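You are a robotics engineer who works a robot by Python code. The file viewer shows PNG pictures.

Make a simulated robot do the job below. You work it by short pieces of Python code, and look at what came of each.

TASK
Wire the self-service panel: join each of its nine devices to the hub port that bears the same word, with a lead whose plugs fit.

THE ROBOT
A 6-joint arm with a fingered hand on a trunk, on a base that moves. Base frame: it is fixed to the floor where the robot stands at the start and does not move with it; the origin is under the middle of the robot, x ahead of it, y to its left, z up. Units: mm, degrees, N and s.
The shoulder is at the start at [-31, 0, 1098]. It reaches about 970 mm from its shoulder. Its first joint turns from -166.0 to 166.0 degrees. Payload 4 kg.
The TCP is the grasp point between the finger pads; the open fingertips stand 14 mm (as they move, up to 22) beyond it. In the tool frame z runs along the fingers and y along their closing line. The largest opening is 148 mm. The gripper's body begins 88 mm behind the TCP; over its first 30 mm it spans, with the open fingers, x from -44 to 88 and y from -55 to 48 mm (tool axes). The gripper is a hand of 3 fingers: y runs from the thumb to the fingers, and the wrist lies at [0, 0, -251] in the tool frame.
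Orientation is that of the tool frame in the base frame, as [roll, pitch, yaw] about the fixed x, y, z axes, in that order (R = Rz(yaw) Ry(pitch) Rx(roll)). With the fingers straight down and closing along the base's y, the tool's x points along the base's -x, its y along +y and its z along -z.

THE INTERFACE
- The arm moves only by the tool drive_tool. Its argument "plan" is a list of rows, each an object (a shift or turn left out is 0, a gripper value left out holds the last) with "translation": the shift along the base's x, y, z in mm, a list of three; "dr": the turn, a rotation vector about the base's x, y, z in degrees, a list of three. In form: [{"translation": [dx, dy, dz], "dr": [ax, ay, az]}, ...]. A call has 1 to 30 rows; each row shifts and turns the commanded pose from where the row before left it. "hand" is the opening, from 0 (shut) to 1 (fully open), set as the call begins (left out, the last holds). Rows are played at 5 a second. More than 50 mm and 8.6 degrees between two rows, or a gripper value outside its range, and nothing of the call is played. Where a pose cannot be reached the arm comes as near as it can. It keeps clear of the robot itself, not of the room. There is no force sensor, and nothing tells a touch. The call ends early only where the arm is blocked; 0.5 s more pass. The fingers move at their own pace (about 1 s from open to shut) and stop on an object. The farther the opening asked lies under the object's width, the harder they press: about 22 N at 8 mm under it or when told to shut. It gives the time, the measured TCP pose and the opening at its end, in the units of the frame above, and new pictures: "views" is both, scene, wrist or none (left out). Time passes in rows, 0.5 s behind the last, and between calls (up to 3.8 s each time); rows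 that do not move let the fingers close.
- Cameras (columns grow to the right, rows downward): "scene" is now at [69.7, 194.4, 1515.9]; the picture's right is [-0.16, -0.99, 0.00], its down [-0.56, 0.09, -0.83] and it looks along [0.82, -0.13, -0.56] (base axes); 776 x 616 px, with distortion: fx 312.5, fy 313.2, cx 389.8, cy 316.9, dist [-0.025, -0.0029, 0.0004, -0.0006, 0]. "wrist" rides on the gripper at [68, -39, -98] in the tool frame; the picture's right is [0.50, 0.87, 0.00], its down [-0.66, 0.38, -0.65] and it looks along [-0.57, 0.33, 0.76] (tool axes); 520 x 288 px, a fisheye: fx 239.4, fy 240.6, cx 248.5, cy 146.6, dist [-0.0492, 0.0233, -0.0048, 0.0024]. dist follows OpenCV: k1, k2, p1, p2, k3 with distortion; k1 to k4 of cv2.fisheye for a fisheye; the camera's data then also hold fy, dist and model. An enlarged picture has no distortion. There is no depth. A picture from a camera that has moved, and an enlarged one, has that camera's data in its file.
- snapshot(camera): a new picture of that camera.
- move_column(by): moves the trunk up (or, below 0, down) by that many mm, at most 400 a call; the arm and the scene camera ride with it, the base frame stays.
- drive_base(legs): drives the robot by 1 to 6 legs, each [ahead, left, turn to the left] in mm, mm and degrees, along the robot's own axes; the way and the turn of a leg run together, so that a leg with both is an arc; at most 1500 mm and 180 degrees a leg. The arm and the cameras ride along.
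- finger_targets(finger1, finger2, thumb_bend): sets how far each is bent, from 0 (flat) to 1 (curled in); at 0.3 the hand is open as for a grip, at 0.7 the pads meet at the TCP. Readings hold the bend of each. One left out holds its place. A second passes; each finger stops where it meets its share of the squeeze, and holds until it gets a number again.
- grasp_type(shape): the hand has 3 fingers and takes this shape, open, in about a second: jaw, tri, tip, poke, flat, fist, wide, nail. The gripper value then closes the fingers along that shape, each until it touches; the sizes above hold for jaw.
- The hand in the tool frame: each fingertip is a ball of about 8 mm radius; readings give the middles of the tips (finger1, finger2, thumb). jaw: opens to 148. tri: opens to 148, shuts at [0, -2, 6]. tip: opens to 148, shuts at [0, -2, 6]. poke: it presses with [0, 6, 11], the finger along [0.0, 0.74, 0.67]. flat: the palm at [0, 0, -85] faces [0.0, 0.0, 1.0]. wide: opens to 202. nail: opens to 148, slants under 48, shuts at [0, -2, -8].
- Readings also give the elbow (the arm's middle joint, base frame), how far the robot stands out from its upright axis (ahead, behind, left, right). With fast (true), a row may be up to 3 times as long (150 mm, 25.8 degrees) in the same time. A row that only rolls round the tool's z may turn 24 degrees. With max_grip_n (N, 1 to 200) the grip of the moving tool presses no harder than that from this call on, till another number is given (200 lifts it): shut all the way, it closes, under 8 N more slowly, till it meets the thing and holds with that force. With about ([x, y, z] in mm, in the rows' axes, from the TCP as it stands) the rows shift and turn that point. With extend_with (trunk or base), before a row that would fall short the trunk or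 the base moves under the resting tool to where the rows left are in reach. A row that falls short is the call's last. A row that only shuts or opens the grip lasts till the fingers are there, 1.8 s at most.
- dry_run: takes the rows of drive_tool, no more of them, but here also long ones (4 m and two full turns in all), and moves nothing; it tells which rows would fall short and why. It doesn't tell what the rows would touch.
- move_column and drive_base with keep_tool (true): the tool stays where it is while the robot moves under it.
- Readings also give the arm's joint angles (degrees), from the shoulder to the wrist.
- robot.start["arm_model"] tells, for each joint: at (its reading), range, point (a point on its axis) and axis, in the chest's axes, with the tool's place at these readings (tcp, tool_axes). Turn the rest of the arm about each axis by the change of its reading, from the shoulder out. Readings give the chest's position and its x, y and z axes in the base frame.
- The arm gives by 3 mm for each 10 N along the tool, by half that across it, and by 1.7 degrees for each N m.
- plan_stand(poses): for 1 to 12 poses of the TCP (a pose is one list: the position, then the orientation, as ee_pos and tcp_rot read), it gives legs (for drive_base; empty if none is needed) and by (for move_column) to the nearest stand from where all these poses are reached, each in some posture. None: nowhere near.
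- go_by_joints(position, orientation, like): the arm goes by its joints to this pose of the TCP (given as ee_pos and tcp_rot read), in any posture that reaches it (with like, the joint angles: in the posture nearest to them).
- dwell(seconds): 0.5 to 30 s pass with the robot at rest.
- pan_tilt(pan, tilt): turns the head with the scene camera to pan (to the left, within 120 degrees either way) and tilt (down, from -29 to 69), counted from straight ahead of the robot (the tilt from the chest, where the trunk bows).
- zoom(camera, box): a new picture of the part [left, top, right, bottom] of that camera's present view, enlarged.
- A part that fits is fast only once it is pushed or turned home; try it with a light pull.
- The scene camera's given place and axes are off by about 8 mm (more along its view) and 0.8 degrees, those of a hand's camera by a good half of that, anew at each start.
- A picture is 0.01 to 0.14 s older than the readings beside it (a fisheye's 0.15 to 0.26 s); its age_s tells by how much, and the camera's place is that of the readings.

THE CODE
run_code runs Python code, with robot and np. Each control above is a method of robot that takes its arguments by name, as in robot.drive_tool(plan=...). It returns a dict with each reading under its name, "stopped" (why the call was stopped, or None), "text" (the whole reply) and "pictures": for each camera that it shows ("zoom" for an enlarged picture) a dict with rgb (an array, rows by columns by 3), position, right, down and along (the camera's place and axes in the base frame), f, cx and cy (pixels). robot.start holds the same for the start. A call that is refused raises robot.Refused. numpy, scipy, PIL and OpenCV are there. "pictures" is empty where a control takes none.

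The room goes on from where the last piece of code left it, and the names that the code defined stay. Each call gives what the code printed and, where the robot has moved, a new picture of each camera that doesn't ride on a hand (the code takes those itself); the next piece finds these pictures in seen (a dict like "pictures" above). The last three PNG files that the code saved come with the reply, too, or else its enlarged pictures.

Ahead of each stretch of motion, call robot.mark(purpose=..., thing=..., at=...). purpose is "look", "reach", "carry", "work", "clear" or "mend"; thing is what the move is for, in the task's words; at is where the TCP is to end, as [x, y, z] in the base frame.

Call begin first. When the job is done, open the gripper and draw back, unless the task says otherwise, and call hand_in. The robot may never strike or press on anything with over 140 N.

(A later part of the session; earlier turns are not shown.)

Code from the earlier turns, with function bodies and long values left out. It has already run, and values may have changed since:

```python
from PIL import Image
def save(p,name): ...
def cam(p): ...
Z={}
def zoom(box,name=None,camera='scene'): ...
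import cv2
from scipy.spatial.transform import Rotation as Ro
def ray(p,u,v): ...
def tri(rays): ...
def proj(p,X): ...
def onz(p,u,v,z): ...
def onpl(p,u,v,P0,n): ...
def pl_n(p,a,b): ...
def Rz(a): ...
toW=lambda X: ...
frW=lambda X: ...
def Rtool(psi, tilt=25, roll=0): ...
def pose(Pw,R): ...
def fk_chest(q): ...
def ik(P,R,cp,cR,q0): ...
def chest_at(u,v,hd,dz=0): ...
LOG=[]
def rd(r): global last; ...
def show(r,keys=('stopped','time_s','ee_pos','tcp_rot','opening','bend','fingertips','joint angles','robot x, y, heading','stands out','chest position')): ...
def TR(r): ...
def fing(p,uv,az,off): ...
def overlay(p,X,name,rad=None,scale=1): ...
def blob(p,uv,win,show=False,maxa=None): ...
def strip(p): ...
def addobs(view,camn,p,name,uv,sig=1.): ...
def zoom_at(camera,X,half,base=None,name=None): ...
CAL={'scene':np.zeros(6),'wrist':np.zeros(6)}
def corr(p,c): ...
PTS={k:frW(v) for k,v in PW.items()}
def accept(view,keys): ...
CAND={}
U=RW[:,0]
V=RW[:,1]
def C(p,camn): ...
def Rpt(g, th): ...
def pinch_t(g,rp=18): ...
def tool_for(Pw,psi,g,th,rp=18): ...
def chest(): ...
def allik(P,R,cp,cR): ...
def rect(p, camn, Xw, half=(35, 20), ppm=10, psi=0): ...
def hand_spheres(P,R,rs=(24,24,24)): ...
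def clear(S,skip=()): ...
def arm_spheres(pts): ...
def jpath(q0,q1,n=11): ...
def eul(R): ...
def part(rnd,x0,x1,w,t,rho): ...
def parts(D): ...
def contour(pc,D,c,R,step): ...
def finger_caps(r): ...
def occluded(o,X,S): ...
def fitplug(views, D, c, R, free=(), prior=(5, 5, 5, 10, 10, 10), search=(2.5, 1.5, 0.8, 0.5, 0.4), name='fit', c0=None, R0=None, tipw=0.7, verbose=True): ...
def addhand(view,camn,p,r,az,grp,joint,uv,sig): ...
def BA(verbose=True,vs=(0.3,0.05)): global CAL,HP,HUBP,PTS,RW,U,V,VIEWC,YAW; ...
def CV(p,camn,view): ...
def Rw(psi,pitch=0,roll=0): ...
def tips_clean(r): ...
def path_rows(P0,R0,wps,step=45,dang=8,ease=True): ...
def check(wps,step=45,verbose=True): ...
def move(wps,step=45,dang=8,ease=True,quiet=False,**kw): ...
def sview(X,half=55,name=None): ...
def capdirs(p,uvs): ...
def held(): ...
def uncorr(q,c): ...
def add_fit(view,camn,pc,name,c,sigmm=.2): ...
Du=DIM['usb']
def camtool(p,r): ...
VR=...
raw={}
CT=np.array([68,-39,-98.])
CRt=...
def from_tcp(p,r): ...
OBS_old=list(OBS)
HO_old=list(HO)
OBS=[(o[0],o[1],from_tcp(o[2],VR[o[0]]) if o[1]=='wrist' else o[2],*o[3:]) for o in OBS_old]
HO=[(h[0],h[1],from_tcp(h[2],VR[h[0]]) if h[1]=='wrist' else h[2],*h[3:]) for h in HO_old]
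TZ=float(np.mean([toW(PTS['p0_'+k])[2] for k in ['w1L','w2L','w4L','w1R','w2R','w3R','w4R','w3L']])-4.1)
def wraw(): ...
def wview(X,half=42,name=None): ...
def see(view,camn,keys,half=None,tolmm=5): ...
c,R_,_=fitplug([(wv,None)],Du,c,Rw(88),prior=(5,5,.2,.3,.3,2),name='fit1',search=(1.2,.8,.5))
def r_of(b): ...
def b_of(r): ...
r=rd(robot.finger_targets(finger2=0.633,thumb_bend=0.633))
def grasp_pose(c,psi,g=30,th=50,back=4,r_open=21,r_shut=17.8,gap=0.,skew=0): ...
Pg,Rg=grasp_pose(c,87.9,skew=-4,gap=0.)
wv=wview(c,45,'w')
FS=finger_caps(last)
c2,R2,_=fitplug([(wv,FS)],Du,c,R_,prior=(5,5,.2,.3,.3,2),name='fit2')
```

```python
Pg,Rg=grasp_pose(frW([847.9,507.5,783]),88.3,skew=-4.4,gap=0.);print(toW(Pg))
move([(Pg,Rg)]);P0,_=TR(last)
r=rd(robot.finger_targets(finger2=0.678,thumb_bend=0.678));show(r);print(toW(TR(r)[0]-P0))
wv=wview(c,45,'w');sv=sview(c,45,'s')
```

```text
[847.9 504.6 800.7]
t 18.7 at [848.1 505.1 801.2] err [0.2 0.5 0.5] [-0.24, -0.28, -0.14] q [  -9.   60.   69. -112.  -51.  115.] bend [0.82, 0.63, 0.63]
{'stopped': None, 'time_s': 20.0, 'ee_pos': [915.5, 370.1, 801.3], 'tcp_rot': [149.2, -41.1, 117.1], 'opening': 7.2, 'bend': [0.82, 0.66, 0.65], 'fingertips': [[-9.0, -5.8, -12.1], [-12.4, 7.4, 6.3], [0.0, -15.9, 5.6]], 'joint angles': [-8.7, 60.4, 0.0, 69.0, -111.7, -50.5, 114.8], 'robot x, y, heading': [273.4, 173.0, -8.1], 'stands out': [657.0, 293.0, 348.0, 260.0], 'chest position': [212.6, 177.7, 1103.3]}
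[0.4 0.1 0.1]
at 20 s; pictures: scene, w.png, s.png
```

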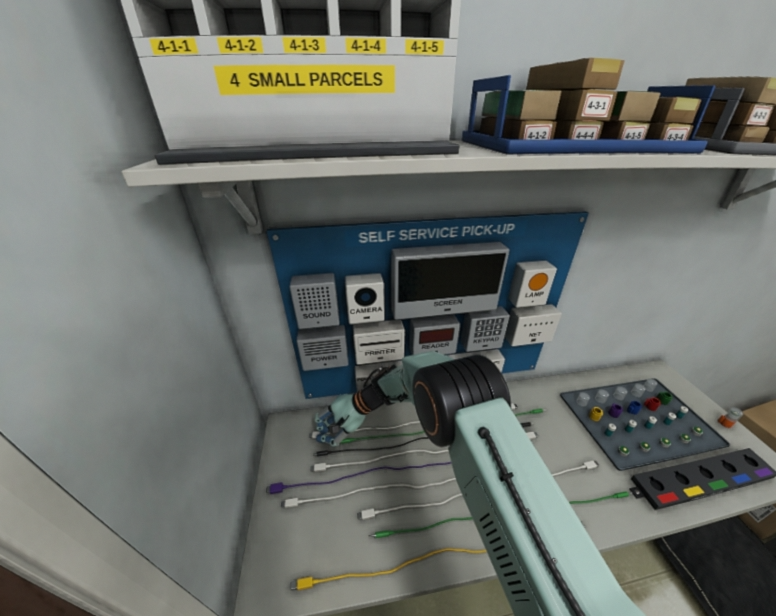

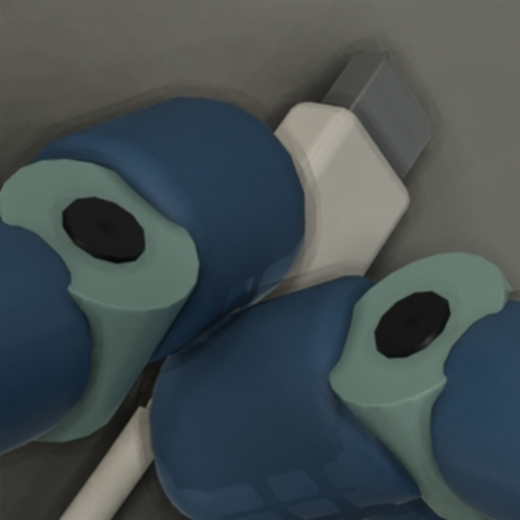

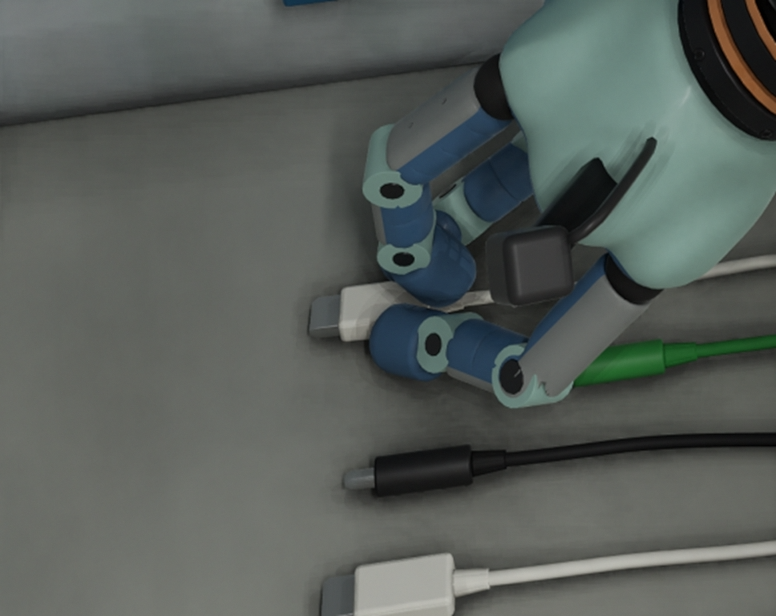

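```python
FS=finger_caps(last)
c,R_,_=fitplug([(wv,FS),(sv,FS)],Du,frW([848,508,783]),Rw(88),prior=(5,5,3,4,4,4),name='fit1')
P,R=TR(last);GR=(R.T@(c-P),R.T@R_)
r=rd(robot.drive_tool(plan=[{'translation':[0,0,t]} for t in (3,5,0)]));show(r)
c,R_=held();wv=wview(c,45,'w');sv=sview(c,45,'s')
```

```text
fit c [847.05, 509.43, 786.8] rpy [1.1, -2.4, 90.0] {} n [65, 66] sd [0.32, 0.14, 0.45, 1.59, 2.06, 0.88]
{'stopped': None, 'time_s': 20.7, 'ee_pos': [913.2, 368.5, 808.4], 'tcp_rot': [149.2, -41.1, 116.9], 'opening': 6.0, 'bend': [0.82, 0.67, 0.65], 'fingertips': [[-9.0, -5.8, -12.1], [-13.9, 3.0, 6.9], [-0.1, -15.2, 5.9]], 'joint angles': [-8.8, 59.4, 0.0, 69.9, -111.8, -50.6, 115.2], 'robot x, y, heading': [273.4, 173.0, -8.1], 'stands out': [653.0, 293.0, 348.0, 260.0], 'chest position': [212.7, 177.8, 1103.2]}
at 21 s; pictures: scene, fit1.png, w.png, s.png
```

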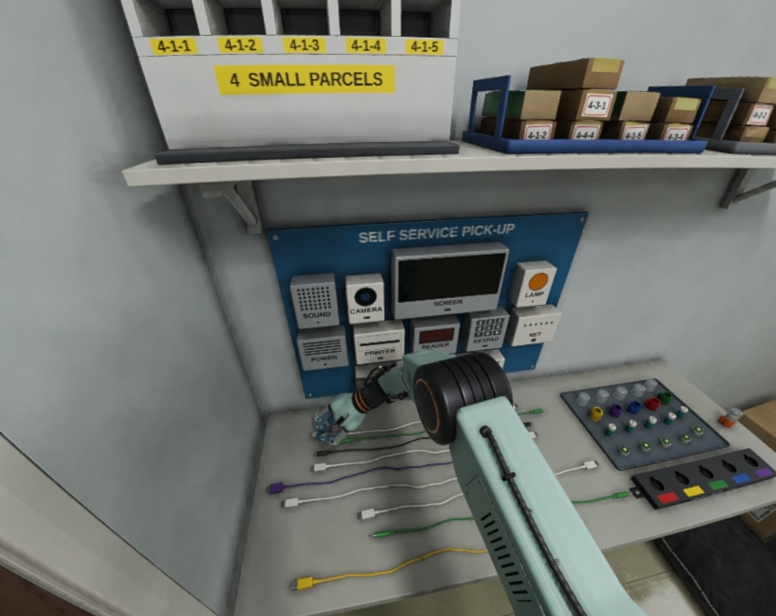

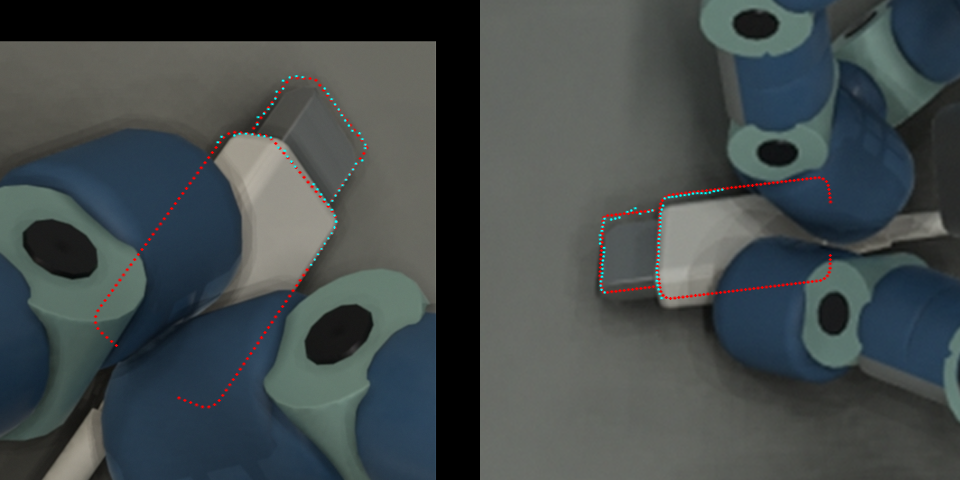

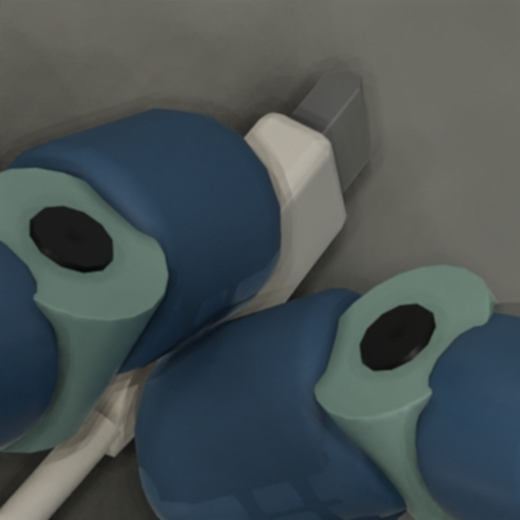

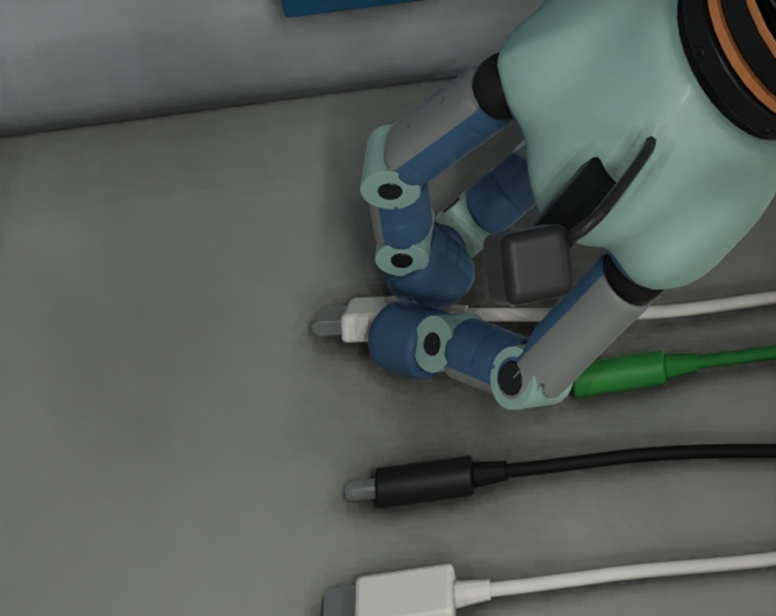

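```python
zoom([140,68,360,288],'w','wrist')
FS=finger_caps(last)
for roll in (-50,50):
    c,R_,_=fitplug([(wv,FS),(sv,FS)],Du,frW([846,509,790]),Rw(90,0,roll),prior=(5,5,5,20,8,8),name='fit%d'%(roll>0),search=(3,2.5,1.5,.8,.5))
print(toW(TR(last)[0]))
```

```text
fit c [843.25, 508.06, 790.19] rpy [-93.6, -15.9, 92.1] {} n [36, 62] sd [0.52, 0.24, 0.59, 1.27, 1.48, 1.3]
fit c [845.91, 508.49, 787.18] rpy [28.3, -1.2, 85.1] {} n [58, 83] sd [0.32, 0.15, 0.46, 1.36, 0.78, 0.73]
[846.4 503.3 808.4]
at 21 s; pictures: w.png, fit0.png, fit1.png
```

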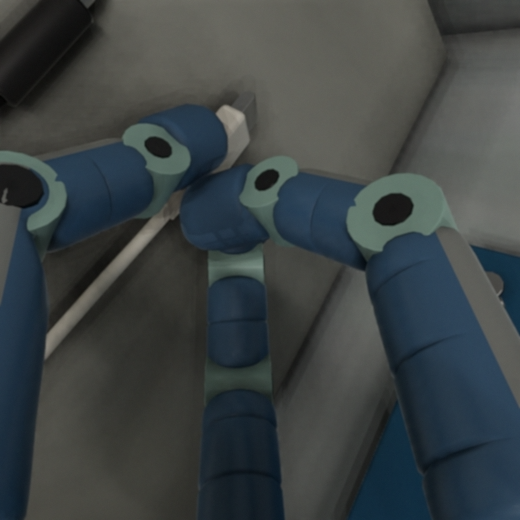

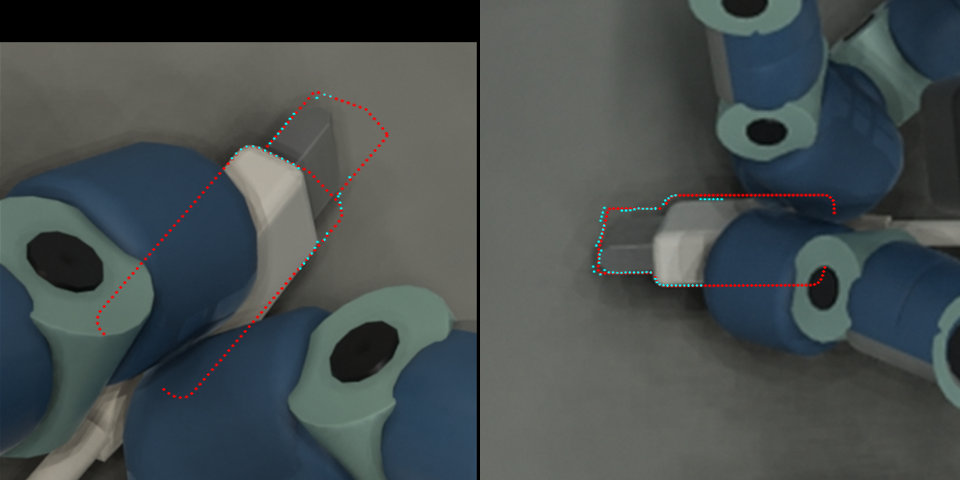

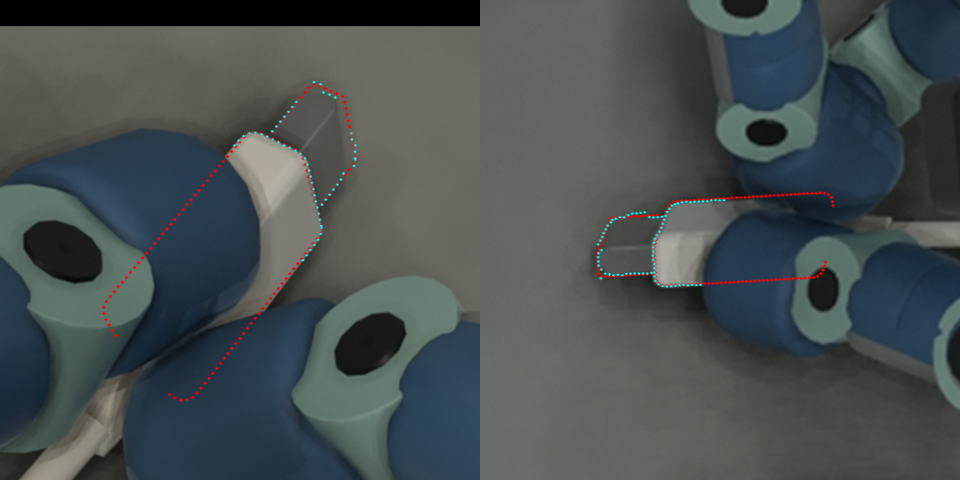

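```python
def tang(p,uv,r,z,az=150):
    # sideways offset of a pixel from the finger's radial plane, at the range of the point (r,z)
    q=dict(p);q['position']=CT;q['right'],q['down'],q['along']=CRt.T;q=corr(q,CAL['wrist']);o,d=ray(q,*uv)
    e=np.array([np.cos(np.radians(az)),np.sin(np.radians(az)),0]);n=np.array([-e[1],e[0],0]);X=e*r+[0,0,z]
    return round(float((o+d*np.linalg.norm(X-o))@n),2)
print('now',tang(Z['w'],(236.5,265),20,-13),tang(Z['w'],(238.5,380),40,-40),tang(Z['w'],(240,515),34,-65))
print('free',tang(Z['w7'],(248,360),20,-13),tang(Z['w7'],(247,468),40,-40),tang(Z['w7'],(248,300),12,3))
for l in LOG: 
    out=[]
    for az,tp in zip((30,150,-90),l['fingertips']):
        e=np.array([np.cos(np.radians(az)),np.sin(np.radians(az)),0]);n=np.array([-e[1],e[0],0]);out.append(np.round([e@tp,n@tp,tp[2]],1).tolist())
    print(l['time_s'],l['bend'],out)
```

```text
now 3.92 3.16 1.98
free 0.93 1.13 1.02
1.3 [0.51, 0.59, 0.68] [[41.6, 0.4, 10.1], [26.7, 0.8, 9.4], [13.8, -0.1, 7.1]]
3.7 [0.56, 0.68, 0.68] [[33.6, -0.4, 5.3], [11.6, 0.3, 6.0], [12.0, 0.6, 5.9]]
7.5 [0.56, 0.68, 0.68] [[32.4, 0.2, 6.4], [11.6, 0.3, 6.0], [12.0, 0.6, 5.9]]
8.8 [0.79, 0.62, 0.62] [[-5.4, 0.1, -8.8], [22.6, -0.3, 6.3], [22.9, 0.8, 6.0]]
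10.9 [0.82, 0.62, 0.62] [[-10.7, -0.5, -12.1], [22.6, -0.3, 6.3], [22.9, 0.8, 6.0]]
11.9 [0.82, 0.62, 0.62] [[-10.7, -0.5, -12.1], [22.1, 0.2, 6.1], [21.4, -0.3, 4.6]]
12.7 [0.82, 0.63, 0.61] [[-10.7, -0.5, -12.1], [22.9, -0.1, 5.0], [21.8, 0.1, 5.2]]
14.0 [0.82, 0.64, 0.67] [[-10.7, -0.5, -12.1], [18.2, 0.7, 7.5], [16.9, -0.0, 8.0]]
15.5 [0.82, 0.62, 0.69] [[-10.7, -0.5, -12.1], [19.4, 1.5, 9.4], [18.8, -0.2, 11.1]]
16.0 [0.82, 0.62, 0.69] [[-10.7, -0.5, -12.1], [19.4, 1.5, 9.4], [18.8, -0.2, 11.1]]
16.9 [0.82, 0.63, 0.63] [[-10.7, -0.5, -12.1], [20.3, 0.2, 5.9], [21.5, 0.8, 5.5]]
18.1 [0.82, 0.63, 0.63] [[-10.7, -0.5, -12.1], [20.3, 0.2, 5.9], [21.5, 0.8, 5.5]]
18.7 [0.82, 0.63, 0.63] [[-10.7, -0.5, -12.1], [20.3, 0.2, 5.9], [19.5, -0.5, 5.8]]
20.0 [0.82, 0.66, 0.65] [[-10.7, -0.5, -12.1], [14.4, -0.2, 6.3], [15.9, -0.0, 5.6]]
20.7 [0.82, 0.67, 0.65] [[-10.7, -0.5, -12.1], [13.5, 4.4, 6.9], [15.2, -0.1, 5.9]]
at 21 s; pictures: none, as the robot has not moved
```

```python
def fr(r=None):
    r=r or last;out=[]
    for az,tp in zip((30,150,-90),r['fingertips']):
        e=np.array([np.cos(np.radians(az)),np.sin(np.radians(az)),0]);n=np.array([-e[1],e[0],0]);out.append(np.round([e@tp,n@tp,tp[2]],1).tolist())
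    print('t',r['time_s'],'bend',r['bend'],'r,t,z',out)
P,R=TR(last);GR=(R.T@(c-P),R.T@R_)
r=rd(robot.drive_tool(plan=[{'translation':[0,0,t]} for t in (4,5,0)]));fr();print(toW(TR(r)[0]))
c,R_=held();wv=wview(c,45,'w');sv=sview(c,45,'s');FS=finger_caps(last)
c,R_,_=fitplug([(wv,FS),(sv,FS)],Du,c,R_,prior=(5,5,5,20,8,8),name='fit1',search=(3,2.5,1.5,.8,.5))
```

```text
t 21.6 bend [0.82, 0.67, 0.65] r,t,z [[-10.7, -0.5, -12.1], [13.5, 4.4, 6.9], [15.2, -0.1, 5.9]]
[848.4 504.  818. ]
fit c [847.69, 508.49, 796.61] rpy [32.1, -1.2, 84.4] {} n [48, 76] sd [0.35, 0.17, 0.53, 1.5, 1.1, 1.15]
at 22 s; pictures: scene, w.png, s.png, fit1.png
```

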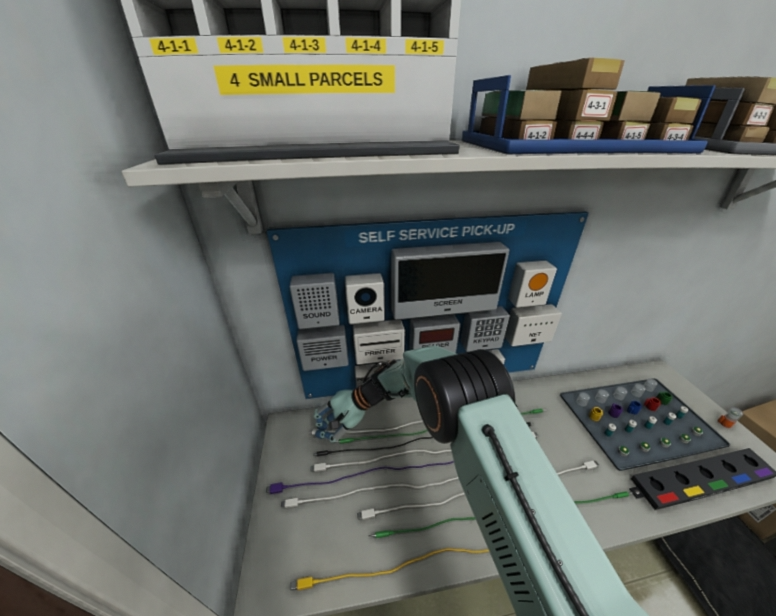

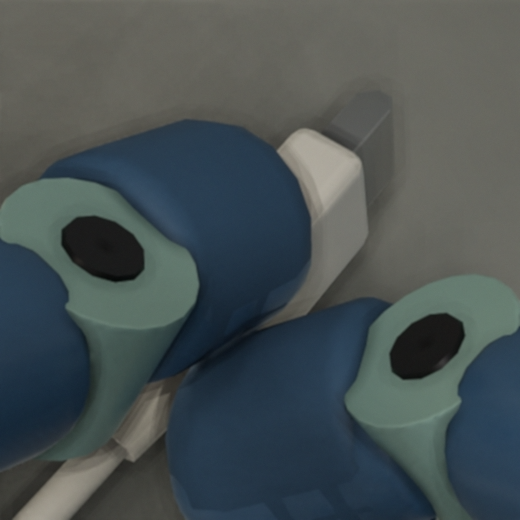

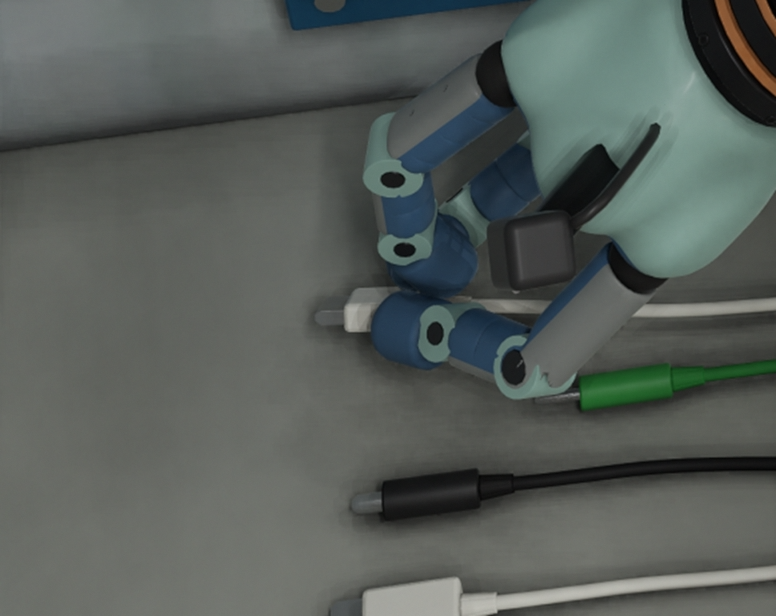

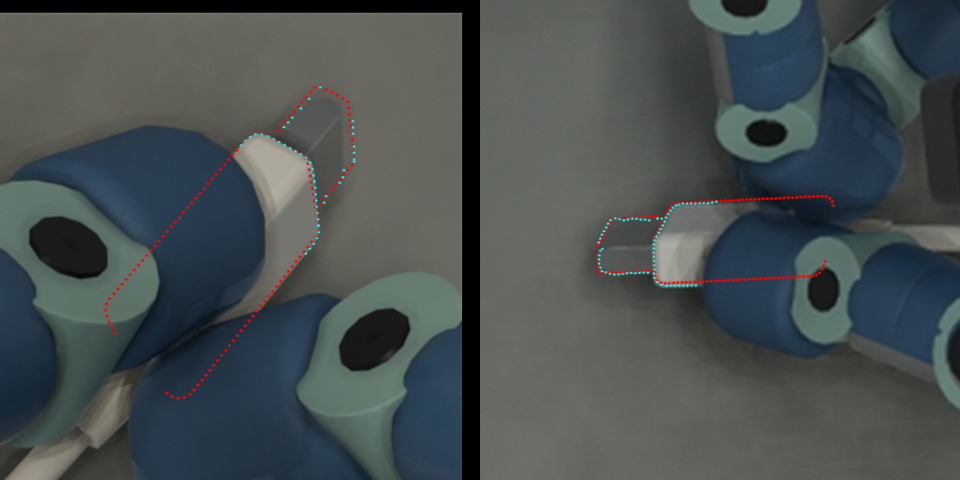

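```python
robot.mark(purpose='mend',thing='left plug of the rearmost white lead',at=frW([848,504,800]).tolist())
r=rd(robot.drive_tool(plan=[{'translation':[0,0,t]} for t in (-8,-5,-2.5)]));fr();print(toW(TR(r)[0]))
r=rd(robot.finger_targets(finger2=0.641,thumb_bend=0.641));fr();print(toW(TR(r)[0]))
c=frW([847.7,508.5,783]);wv=wview(c,45,'w');sv=sview(c,45,'s');FS=finger_caps(last)
c,R_,_=fitplug([(wv,FS)],Du,c,Rw(86),prior=(5,5,.3,1,.3,5),name='fit1',search=(3,2.5,1.5,.8,.5))
```

```text
t 22.6 bend [0.82, 0.67, 0.65] r,t,z [[-10.7, -0.5, -12.1], [13.6, 3.5, 6.3], [13.6, -0.1, 3.4]]
[847.8 503.9 804.4]
t 23.9 bend [0.82, 0.64, 0.64] r,t,z [[-10.7, -0.5, -12.1], [17.9, 3.0, 6.9], [16.3, -0.2, 3.8]]
[847.4 504.3 801.4]
fit c [844.65, 512.07, 782.97] rpy [-0.0, -0.0, 92.2] {} n [82] sd [0.23, 0.13, 0.27, 0.33, 0.83, 0.56]
at 24 s; pictures: scene, w.png, s.png, fit1.png
```

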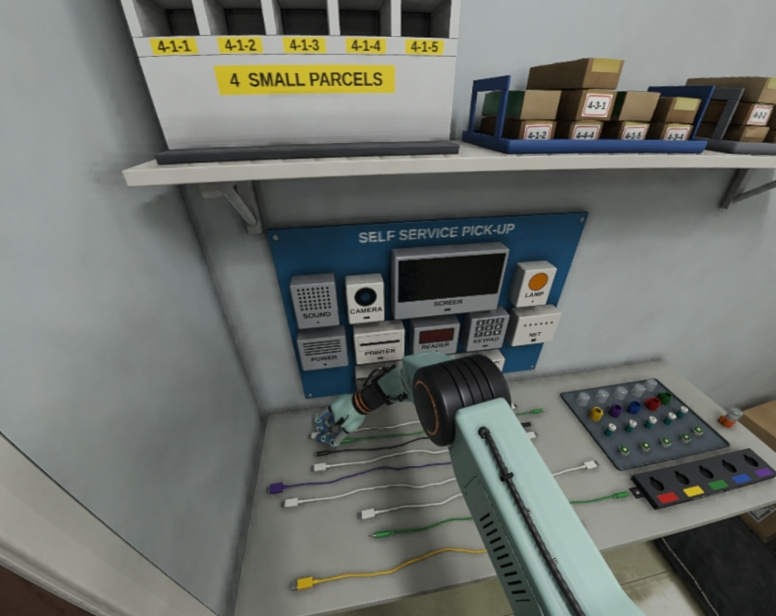

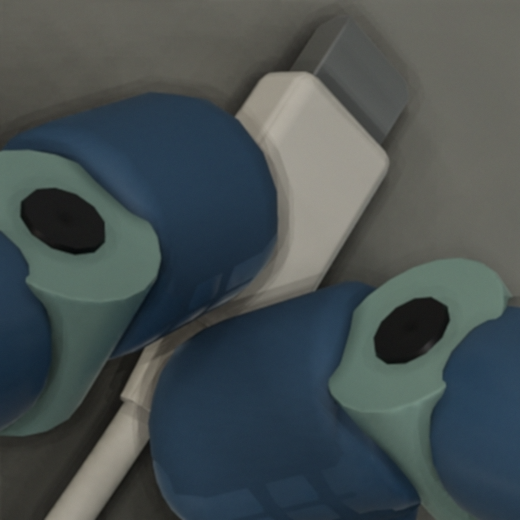

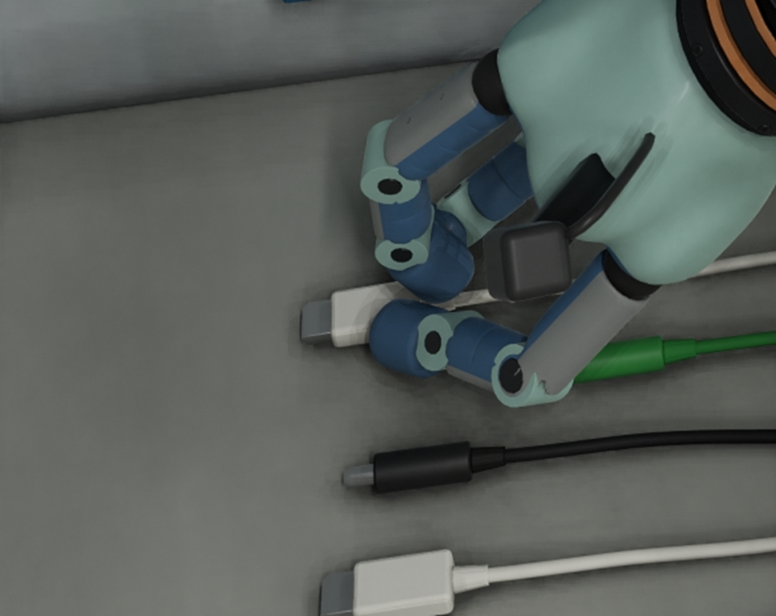

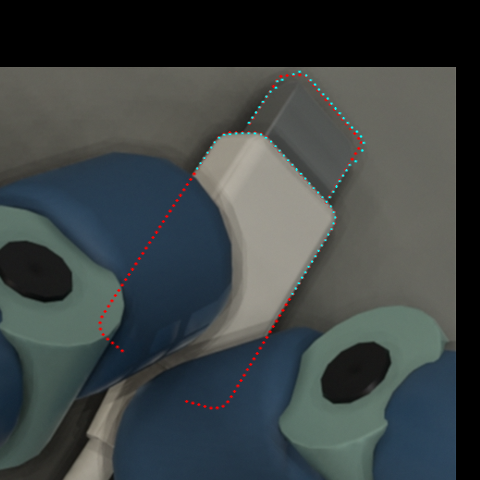

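```python
Pg,Rg=grasp_pose(c,92.2,skew=-6.5,gap=-0.45,r_open=19.5,r_shut=17.9);print(toW(Pg))
P,R=TR(last)
move([(P+[0,0,5],R),(Pg+[0,0,5],Rg),(Pg+[0,0,1],Rg)],step=5);fr()
wv=wview(c,45,'w');FS=finger_caps(last)
c,R_,_=fitplug([(wv,FS)],Du,c,R_,prior=(5,5,.3,1,.3,5),name='fit1')
```

```text
[844.9 509.2 799.7]
t 25.0 at [844.2 508.5 800.6] err [-0.7 -0.7 -0.1] [0.27, 0.2, 0.02] q [  -9.   61.   67. -113.  -52.  116.] bend [0.82, 0.64, 0.64]
t 25.0 bend [0.82, 0.64, 0.64] r,t,z [[-10.7, -0.5, -12.1], [18.2, 2.2, 6.7], [16.8, -0.5, 5.2]]
fit c [843.17, 510.24, 782.93] rpy [0.3, -0.0, 89.1] {} n [60] sd [0.28, 0.14, 0.29, 0.32, 0.87, 0.66]
at 25 s; pictures: scene, w.png, fit1.png
```

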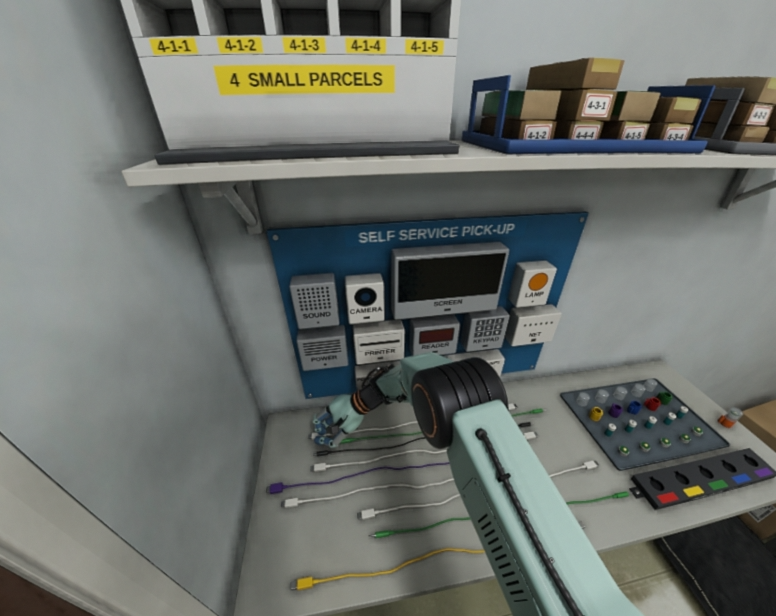

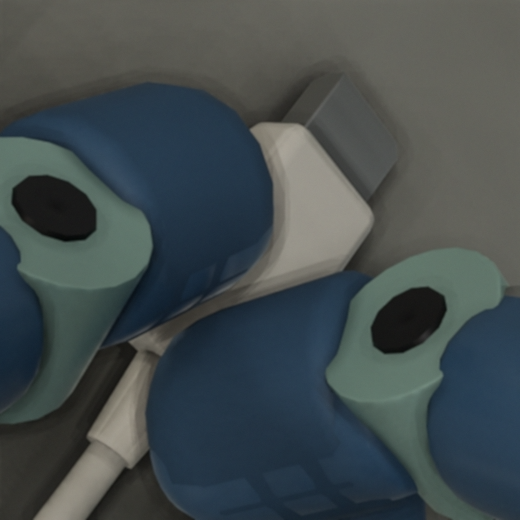

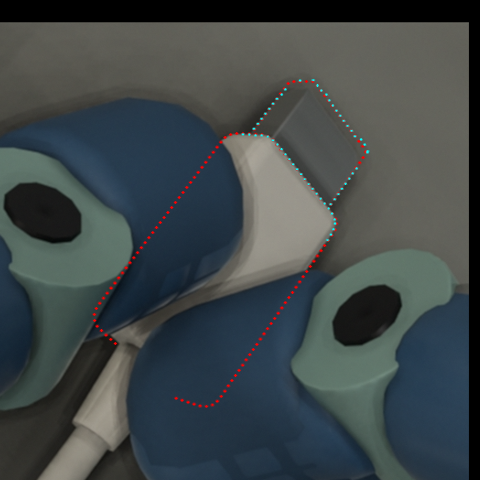

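```python
r=rd(robot.finger_targets(finger2=0.626,thumb_bend=0.626));fr();print(toW(TR(r)[0]),r['tcp_rot'])
wv=wview(c,45,'w');FS=finger_caps(last)
c,R_,_=fitplug([(wv,FS)],Du,c,R_,prior=(5,5,.3,1,.3,5),name='fit1')
P,R=TR(last);print(toW(np.array(last['fingertips'])@R.T+P)-[0,0,TZ])
```

```text
t 26.3 bend [0.82, 0.62, 0.63] r,t,z [[-10.7, -0.5, -12.1], [21.7, 0.4, 6.2], [21.1, -0.5, 5.0]]
[844.4 508.5 800.7] [149.2, -41.9, 118.9]
fit c [845.64, 510.54, 783.04] rpy [0.4, -0.1, 89.3] {} n [70] sd [0.24, 0.1, 0.25, 0.33, 0.86, 0.62]
[[842.7 492.5  21.3]
 [862.7 504.8   9.1]
 [826.1 506.7  10.2]]
at 26 s; pictures: scene, w.png, fit1.png
```

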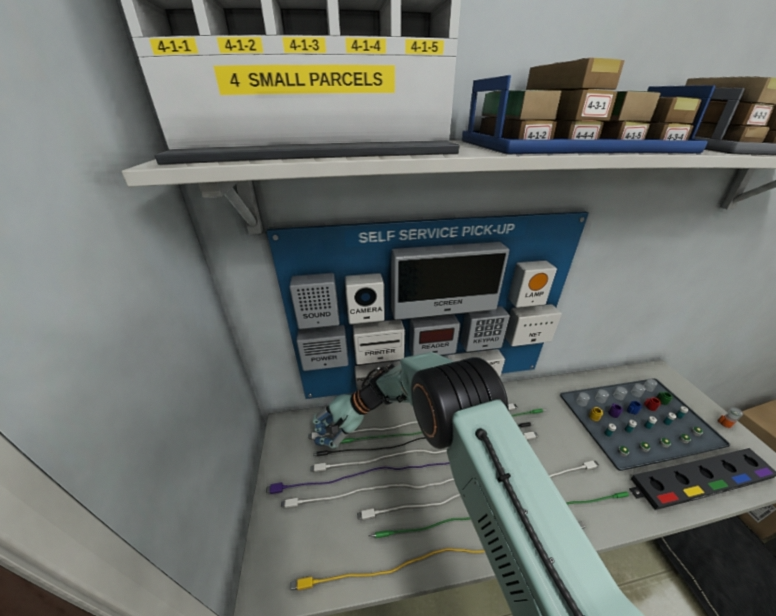

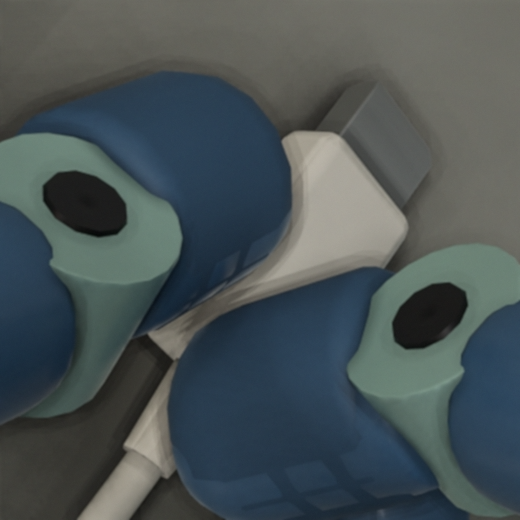

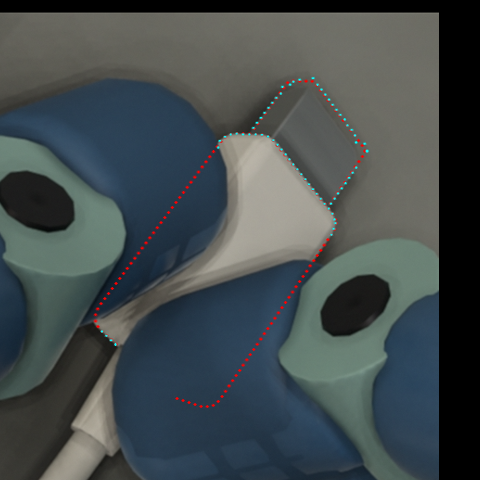

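```python
def tipsW():
    P,R=TR(last);return toW(np.array(last['fingertips'])@R.T+P)-[0,0,TZ]
r=rd(robot.finger_targets(finger2=0.644,thumb_bend=0.644));fr();print(toW(TR(r)[0]),tipsW()[1:])
r=rd(robot.drive_tool(plan=[{'translation':frW([0.5,0,-1.0]).tolist()}]));fr();print(toW(TR(r)[0]),tipsW()[1:])
wv=wview(c,45,'w');FS=finger_caps(last)
c,R_,_=fitplug([(wv,FS)],Du,c,R_,prior=(5,5,.3,1,.3,5),name='fit1')
```

```text
t 27.1 bend [0.82, 0.64, 0.64] r,t,z [[-10.7, -0.5, -12.1], [18.0, -0.2, 6.4], [19.6, 0.3, 6.5]]
[844.4 508.6 800.5] [[860.  506.7  10.6]
 [827.2 508.8  10.2]]
t 27.6 bend [0.82, 0.64, 0.64] r,t,z [[-10.7, -0.5, -12.1], [18.0, -0.2, 6.4], [19.6, 0.3, 6.5]]
[844.3 509.1 798.8] [[859.9 507.2   8.9]
 [827.1 509.3   8.5]]
fit c [842.34, 510.22, 783.0] rpy [0.8, -0.1, 90.6] {} n [64] sd [0.26, 0.14, 0.29, 0.33, 0.87, 0.62]
at 28 s; pictures: scene, w.png, fit1.png
```

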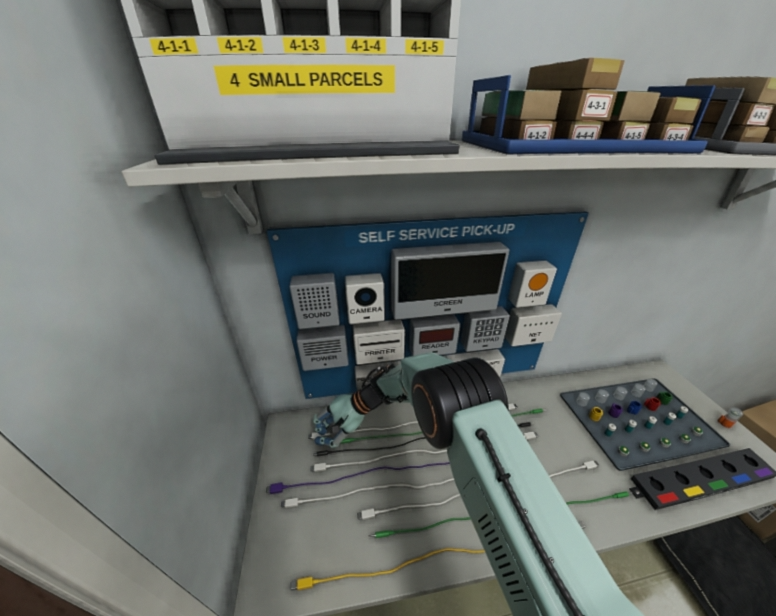

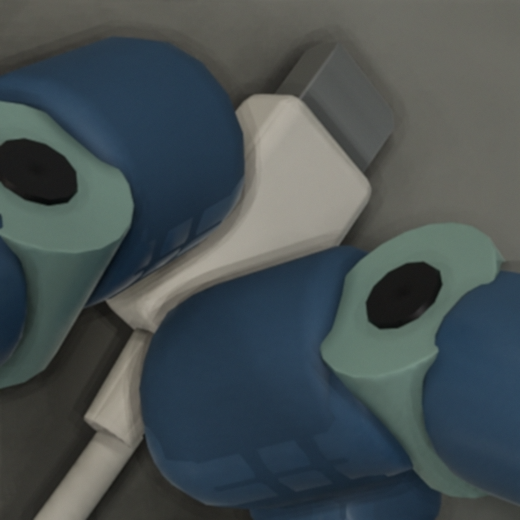

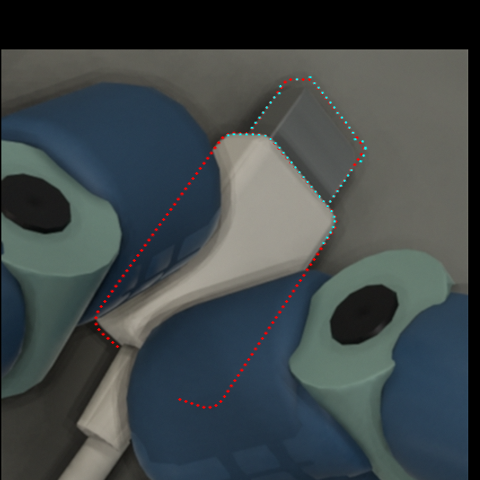

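```python
r=rd(robot.finger_targets(finger2=0.678,thumb_bend=0.678));fr();print(toW(TR(r)[0]),tipsW()[1:])
wv=wview(c,45,'w0');P,R=TR(last);GR=(R.T@(c-P),R.T@R_)
robot.mark(purpose='carry',thing='white lead plug to hub port PRINTER',at=(PTS['hPRINTER']-U*20).tolist())
r=rd(robot.drive_tool(plan=[{'translation':[0,0,t]} for t in (4,8,8,0)]));fr();print(toW(TR(r)[0]))
c,R_=held();wv=wview(c,45,'w');sv=sview(c,45);FS=finger_caps(last)
c,R_,_=fitplug([(wv,FS),(sv,FS)],Du,c,R_,prior=(5,5,5,20,8,8),name='fit1',search=(3,2.5,1.5,.8,.5))
```

```text
t 28.9 bend [0.82, 0.69, 0.62] r,t,z [[-10.7, -0.5, -12.1], [9.4, -1.1, 5.0], [20.0, -0.1, 5.3]]
[845.7 509.6 801. ] [[854.5 510.5  16. ]
 [828.3 508.6  11. ]]
t 29.9 bend [0.82, 0.71, 0.66] r,t,z [[-10.7, -0.5, -12.1], [7.9, 0.1, 3.9], [17.0, -0.4, 6.5]]
[846.5 509.4 820.1]
fit c [841.81, 506.79, 798.97] rpy [-33.4, -0.3, 86.2] {} n [24, 59] sd [1.21, 0.17, 1.58, 3.67, 3.4, 2.72]
at 30 s; pictures: scene, w0.png, w.png, fit1.png
```

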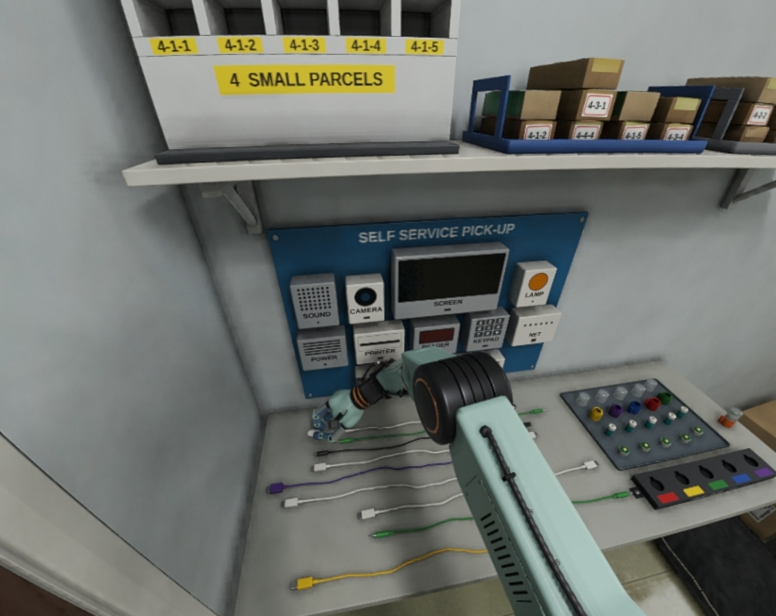

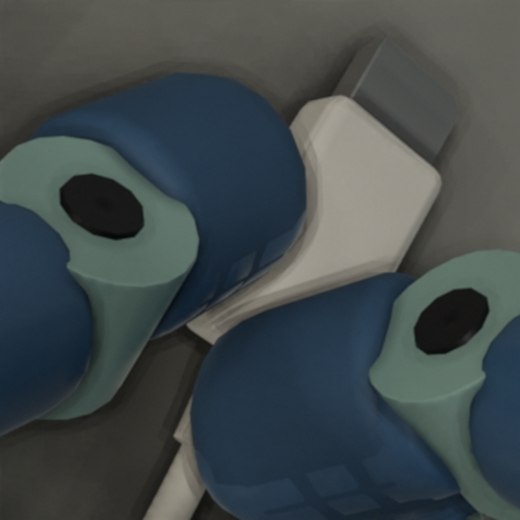

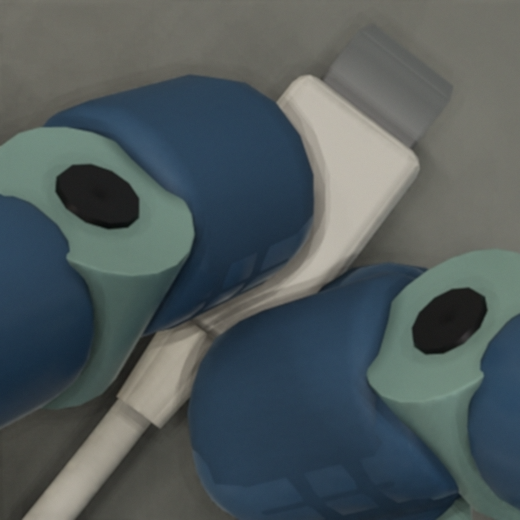

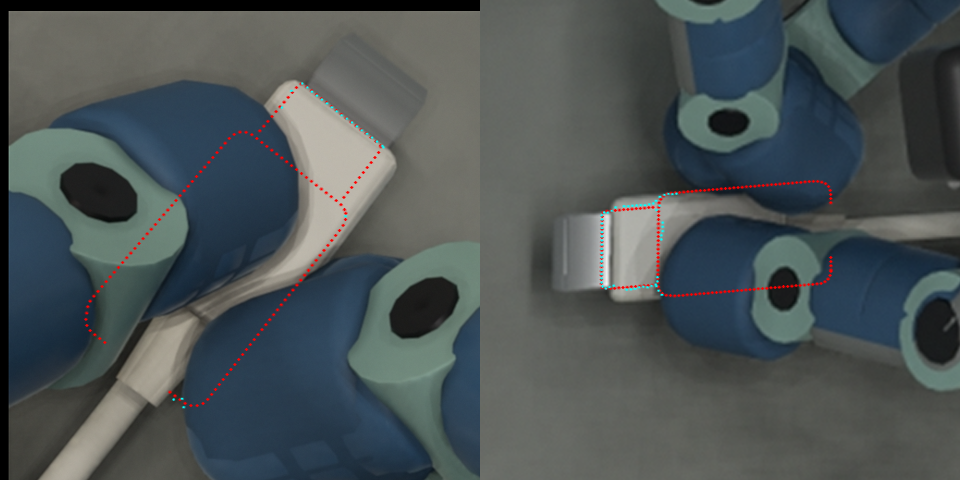

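```python
c,R_,_=fitplug([(wv,FS),(sv,FS)],Du,c+frW([0,8,0]),Rw(87,0,-28),prior=(5,5,5,20,8,8),name='fit1',search=(3,2.5,2,1.5,.8,.5))
print(tipsW(),toW(c)-[0,0,TZ]);P,R=TR(last);print('tips in plug frame',(np.array(last['fingertips'])@R.T+P-c)@R_)
```

```text
fit c [842.13, 514.39, 801.42] rpy [-28.7, -1.9, 90.2] {} n [76, 68] sd [0.29, 0.13, 0.41, 1.38, 1.82, 1.09]
[[844.8 493.3  40.7]
 [853.3 509.3  35.6]
 [831.9 509.8  30.3]] [842.1 514.4  22.5]
tips in plug frame [[-20.5 -11.3  15.3]
 [ -4.7 -16.2   6.2]
 [ -4.3   5.2  11.9]]
at 30 s; pictures: fit1.png
```

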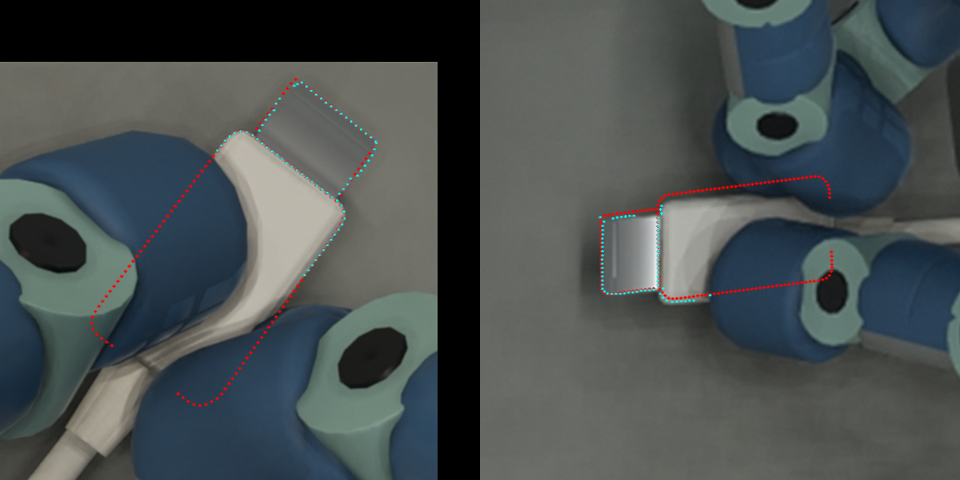

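```python
for fsx in (FS,np.c_[FS[:,:3],FS[:,3]*.8]):
    c1,R1,_=fitplug([(wv,fsx)],Du,c,R_,prior=(8,8,8,20,8,8),name='fit1',search=(1.5,1,.8,.5))
    print('tips in plug frame',(np.array(last['fingertips'])@R.T+P-c1)@R1)
sv=sview(c,25,'s')
```

```text
fit c [841.8, 514.17, 801.8] rpy [-32.5, -2.4, 88.9] {} n [75] sd [0.72, 0.39, 0.93, 1.48, 2.28, 1.32]
tips in plug frame [[-20.  -12.9  13.9]
 [ -4.1 -16.7   4.6]
 [ -4.3   4.2  11.7]]
fit c [841.72, 514.11, 801.9] rpy [-32.7, -2.4, 88.8] {} n [79] sd [0.65, 0.36, 0.86, 1.45, 1.98, 1.2]
tips in plug frame [[-20.  -13.   13.7]
 [ -4.1 -16.7   4.4]
 [ -4.2   4.1  11.5]]
at 30 s; pictures: fit1.png, s.png
```

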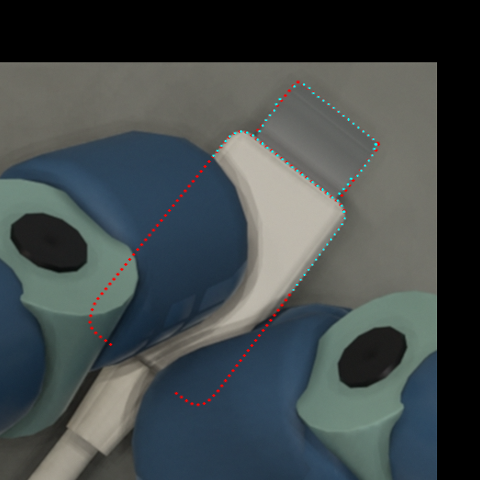

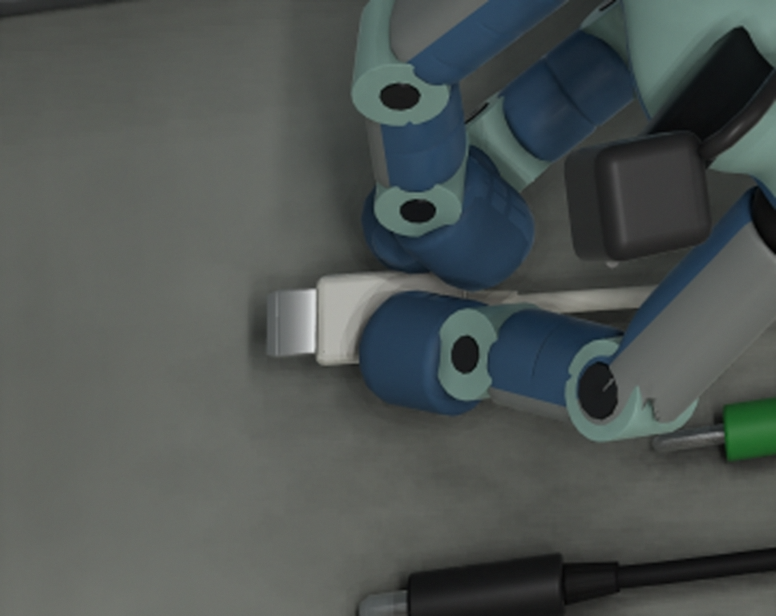

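```python
P,R=TR(last);GR=(R.T@(c1-P),R.T@R1);DD=Du
def tool_of(c,Rp): 
    R=Rp@GR[1].T;return c-R@GR[0],R
def at_port(k,gap,off=(0,0),Rp=None):
    Rp=Rw(0) if Rp is None else Rp
    tip=PTS[k]-U*gap+V*off[0]+np.array([0,0,off[1]]);return tool_of(tip-Rp[:,0]*(DD['L']/2+DD['Lt']),Rp)
wps=[tool_of(frW([825,470,865]),Rw(70,0,-25)),tool_of(frW([815,330,895]),Rw(30,0,-10)),tool_of(frW([822,190,890]),Rw(4,0,0)),at_port('hPRINTER',25)]
check(wps+[at_port('hPRINTER',-9)]);
print(robot.dry_run(plan=path_rows(P,R,wps)[0])['text'])
```

```text
rows 15 ikerr 0.0 clear {'hub': 0.0, 'low': 3.8, 'table': 20.9} qend [ 19.  38. 104. -67. -39. 137.] max dq [4. 6. 8. 6. 3. 4.] min|q5| 38
every row is in reach
fingertips at the last pose, as now bent (base frame): [[830.0, 6.0, 901.0], [845.0, -1.0, 892.0], [849.0, 19.0, 899.0]]
at 30 s; pictures: scene
```

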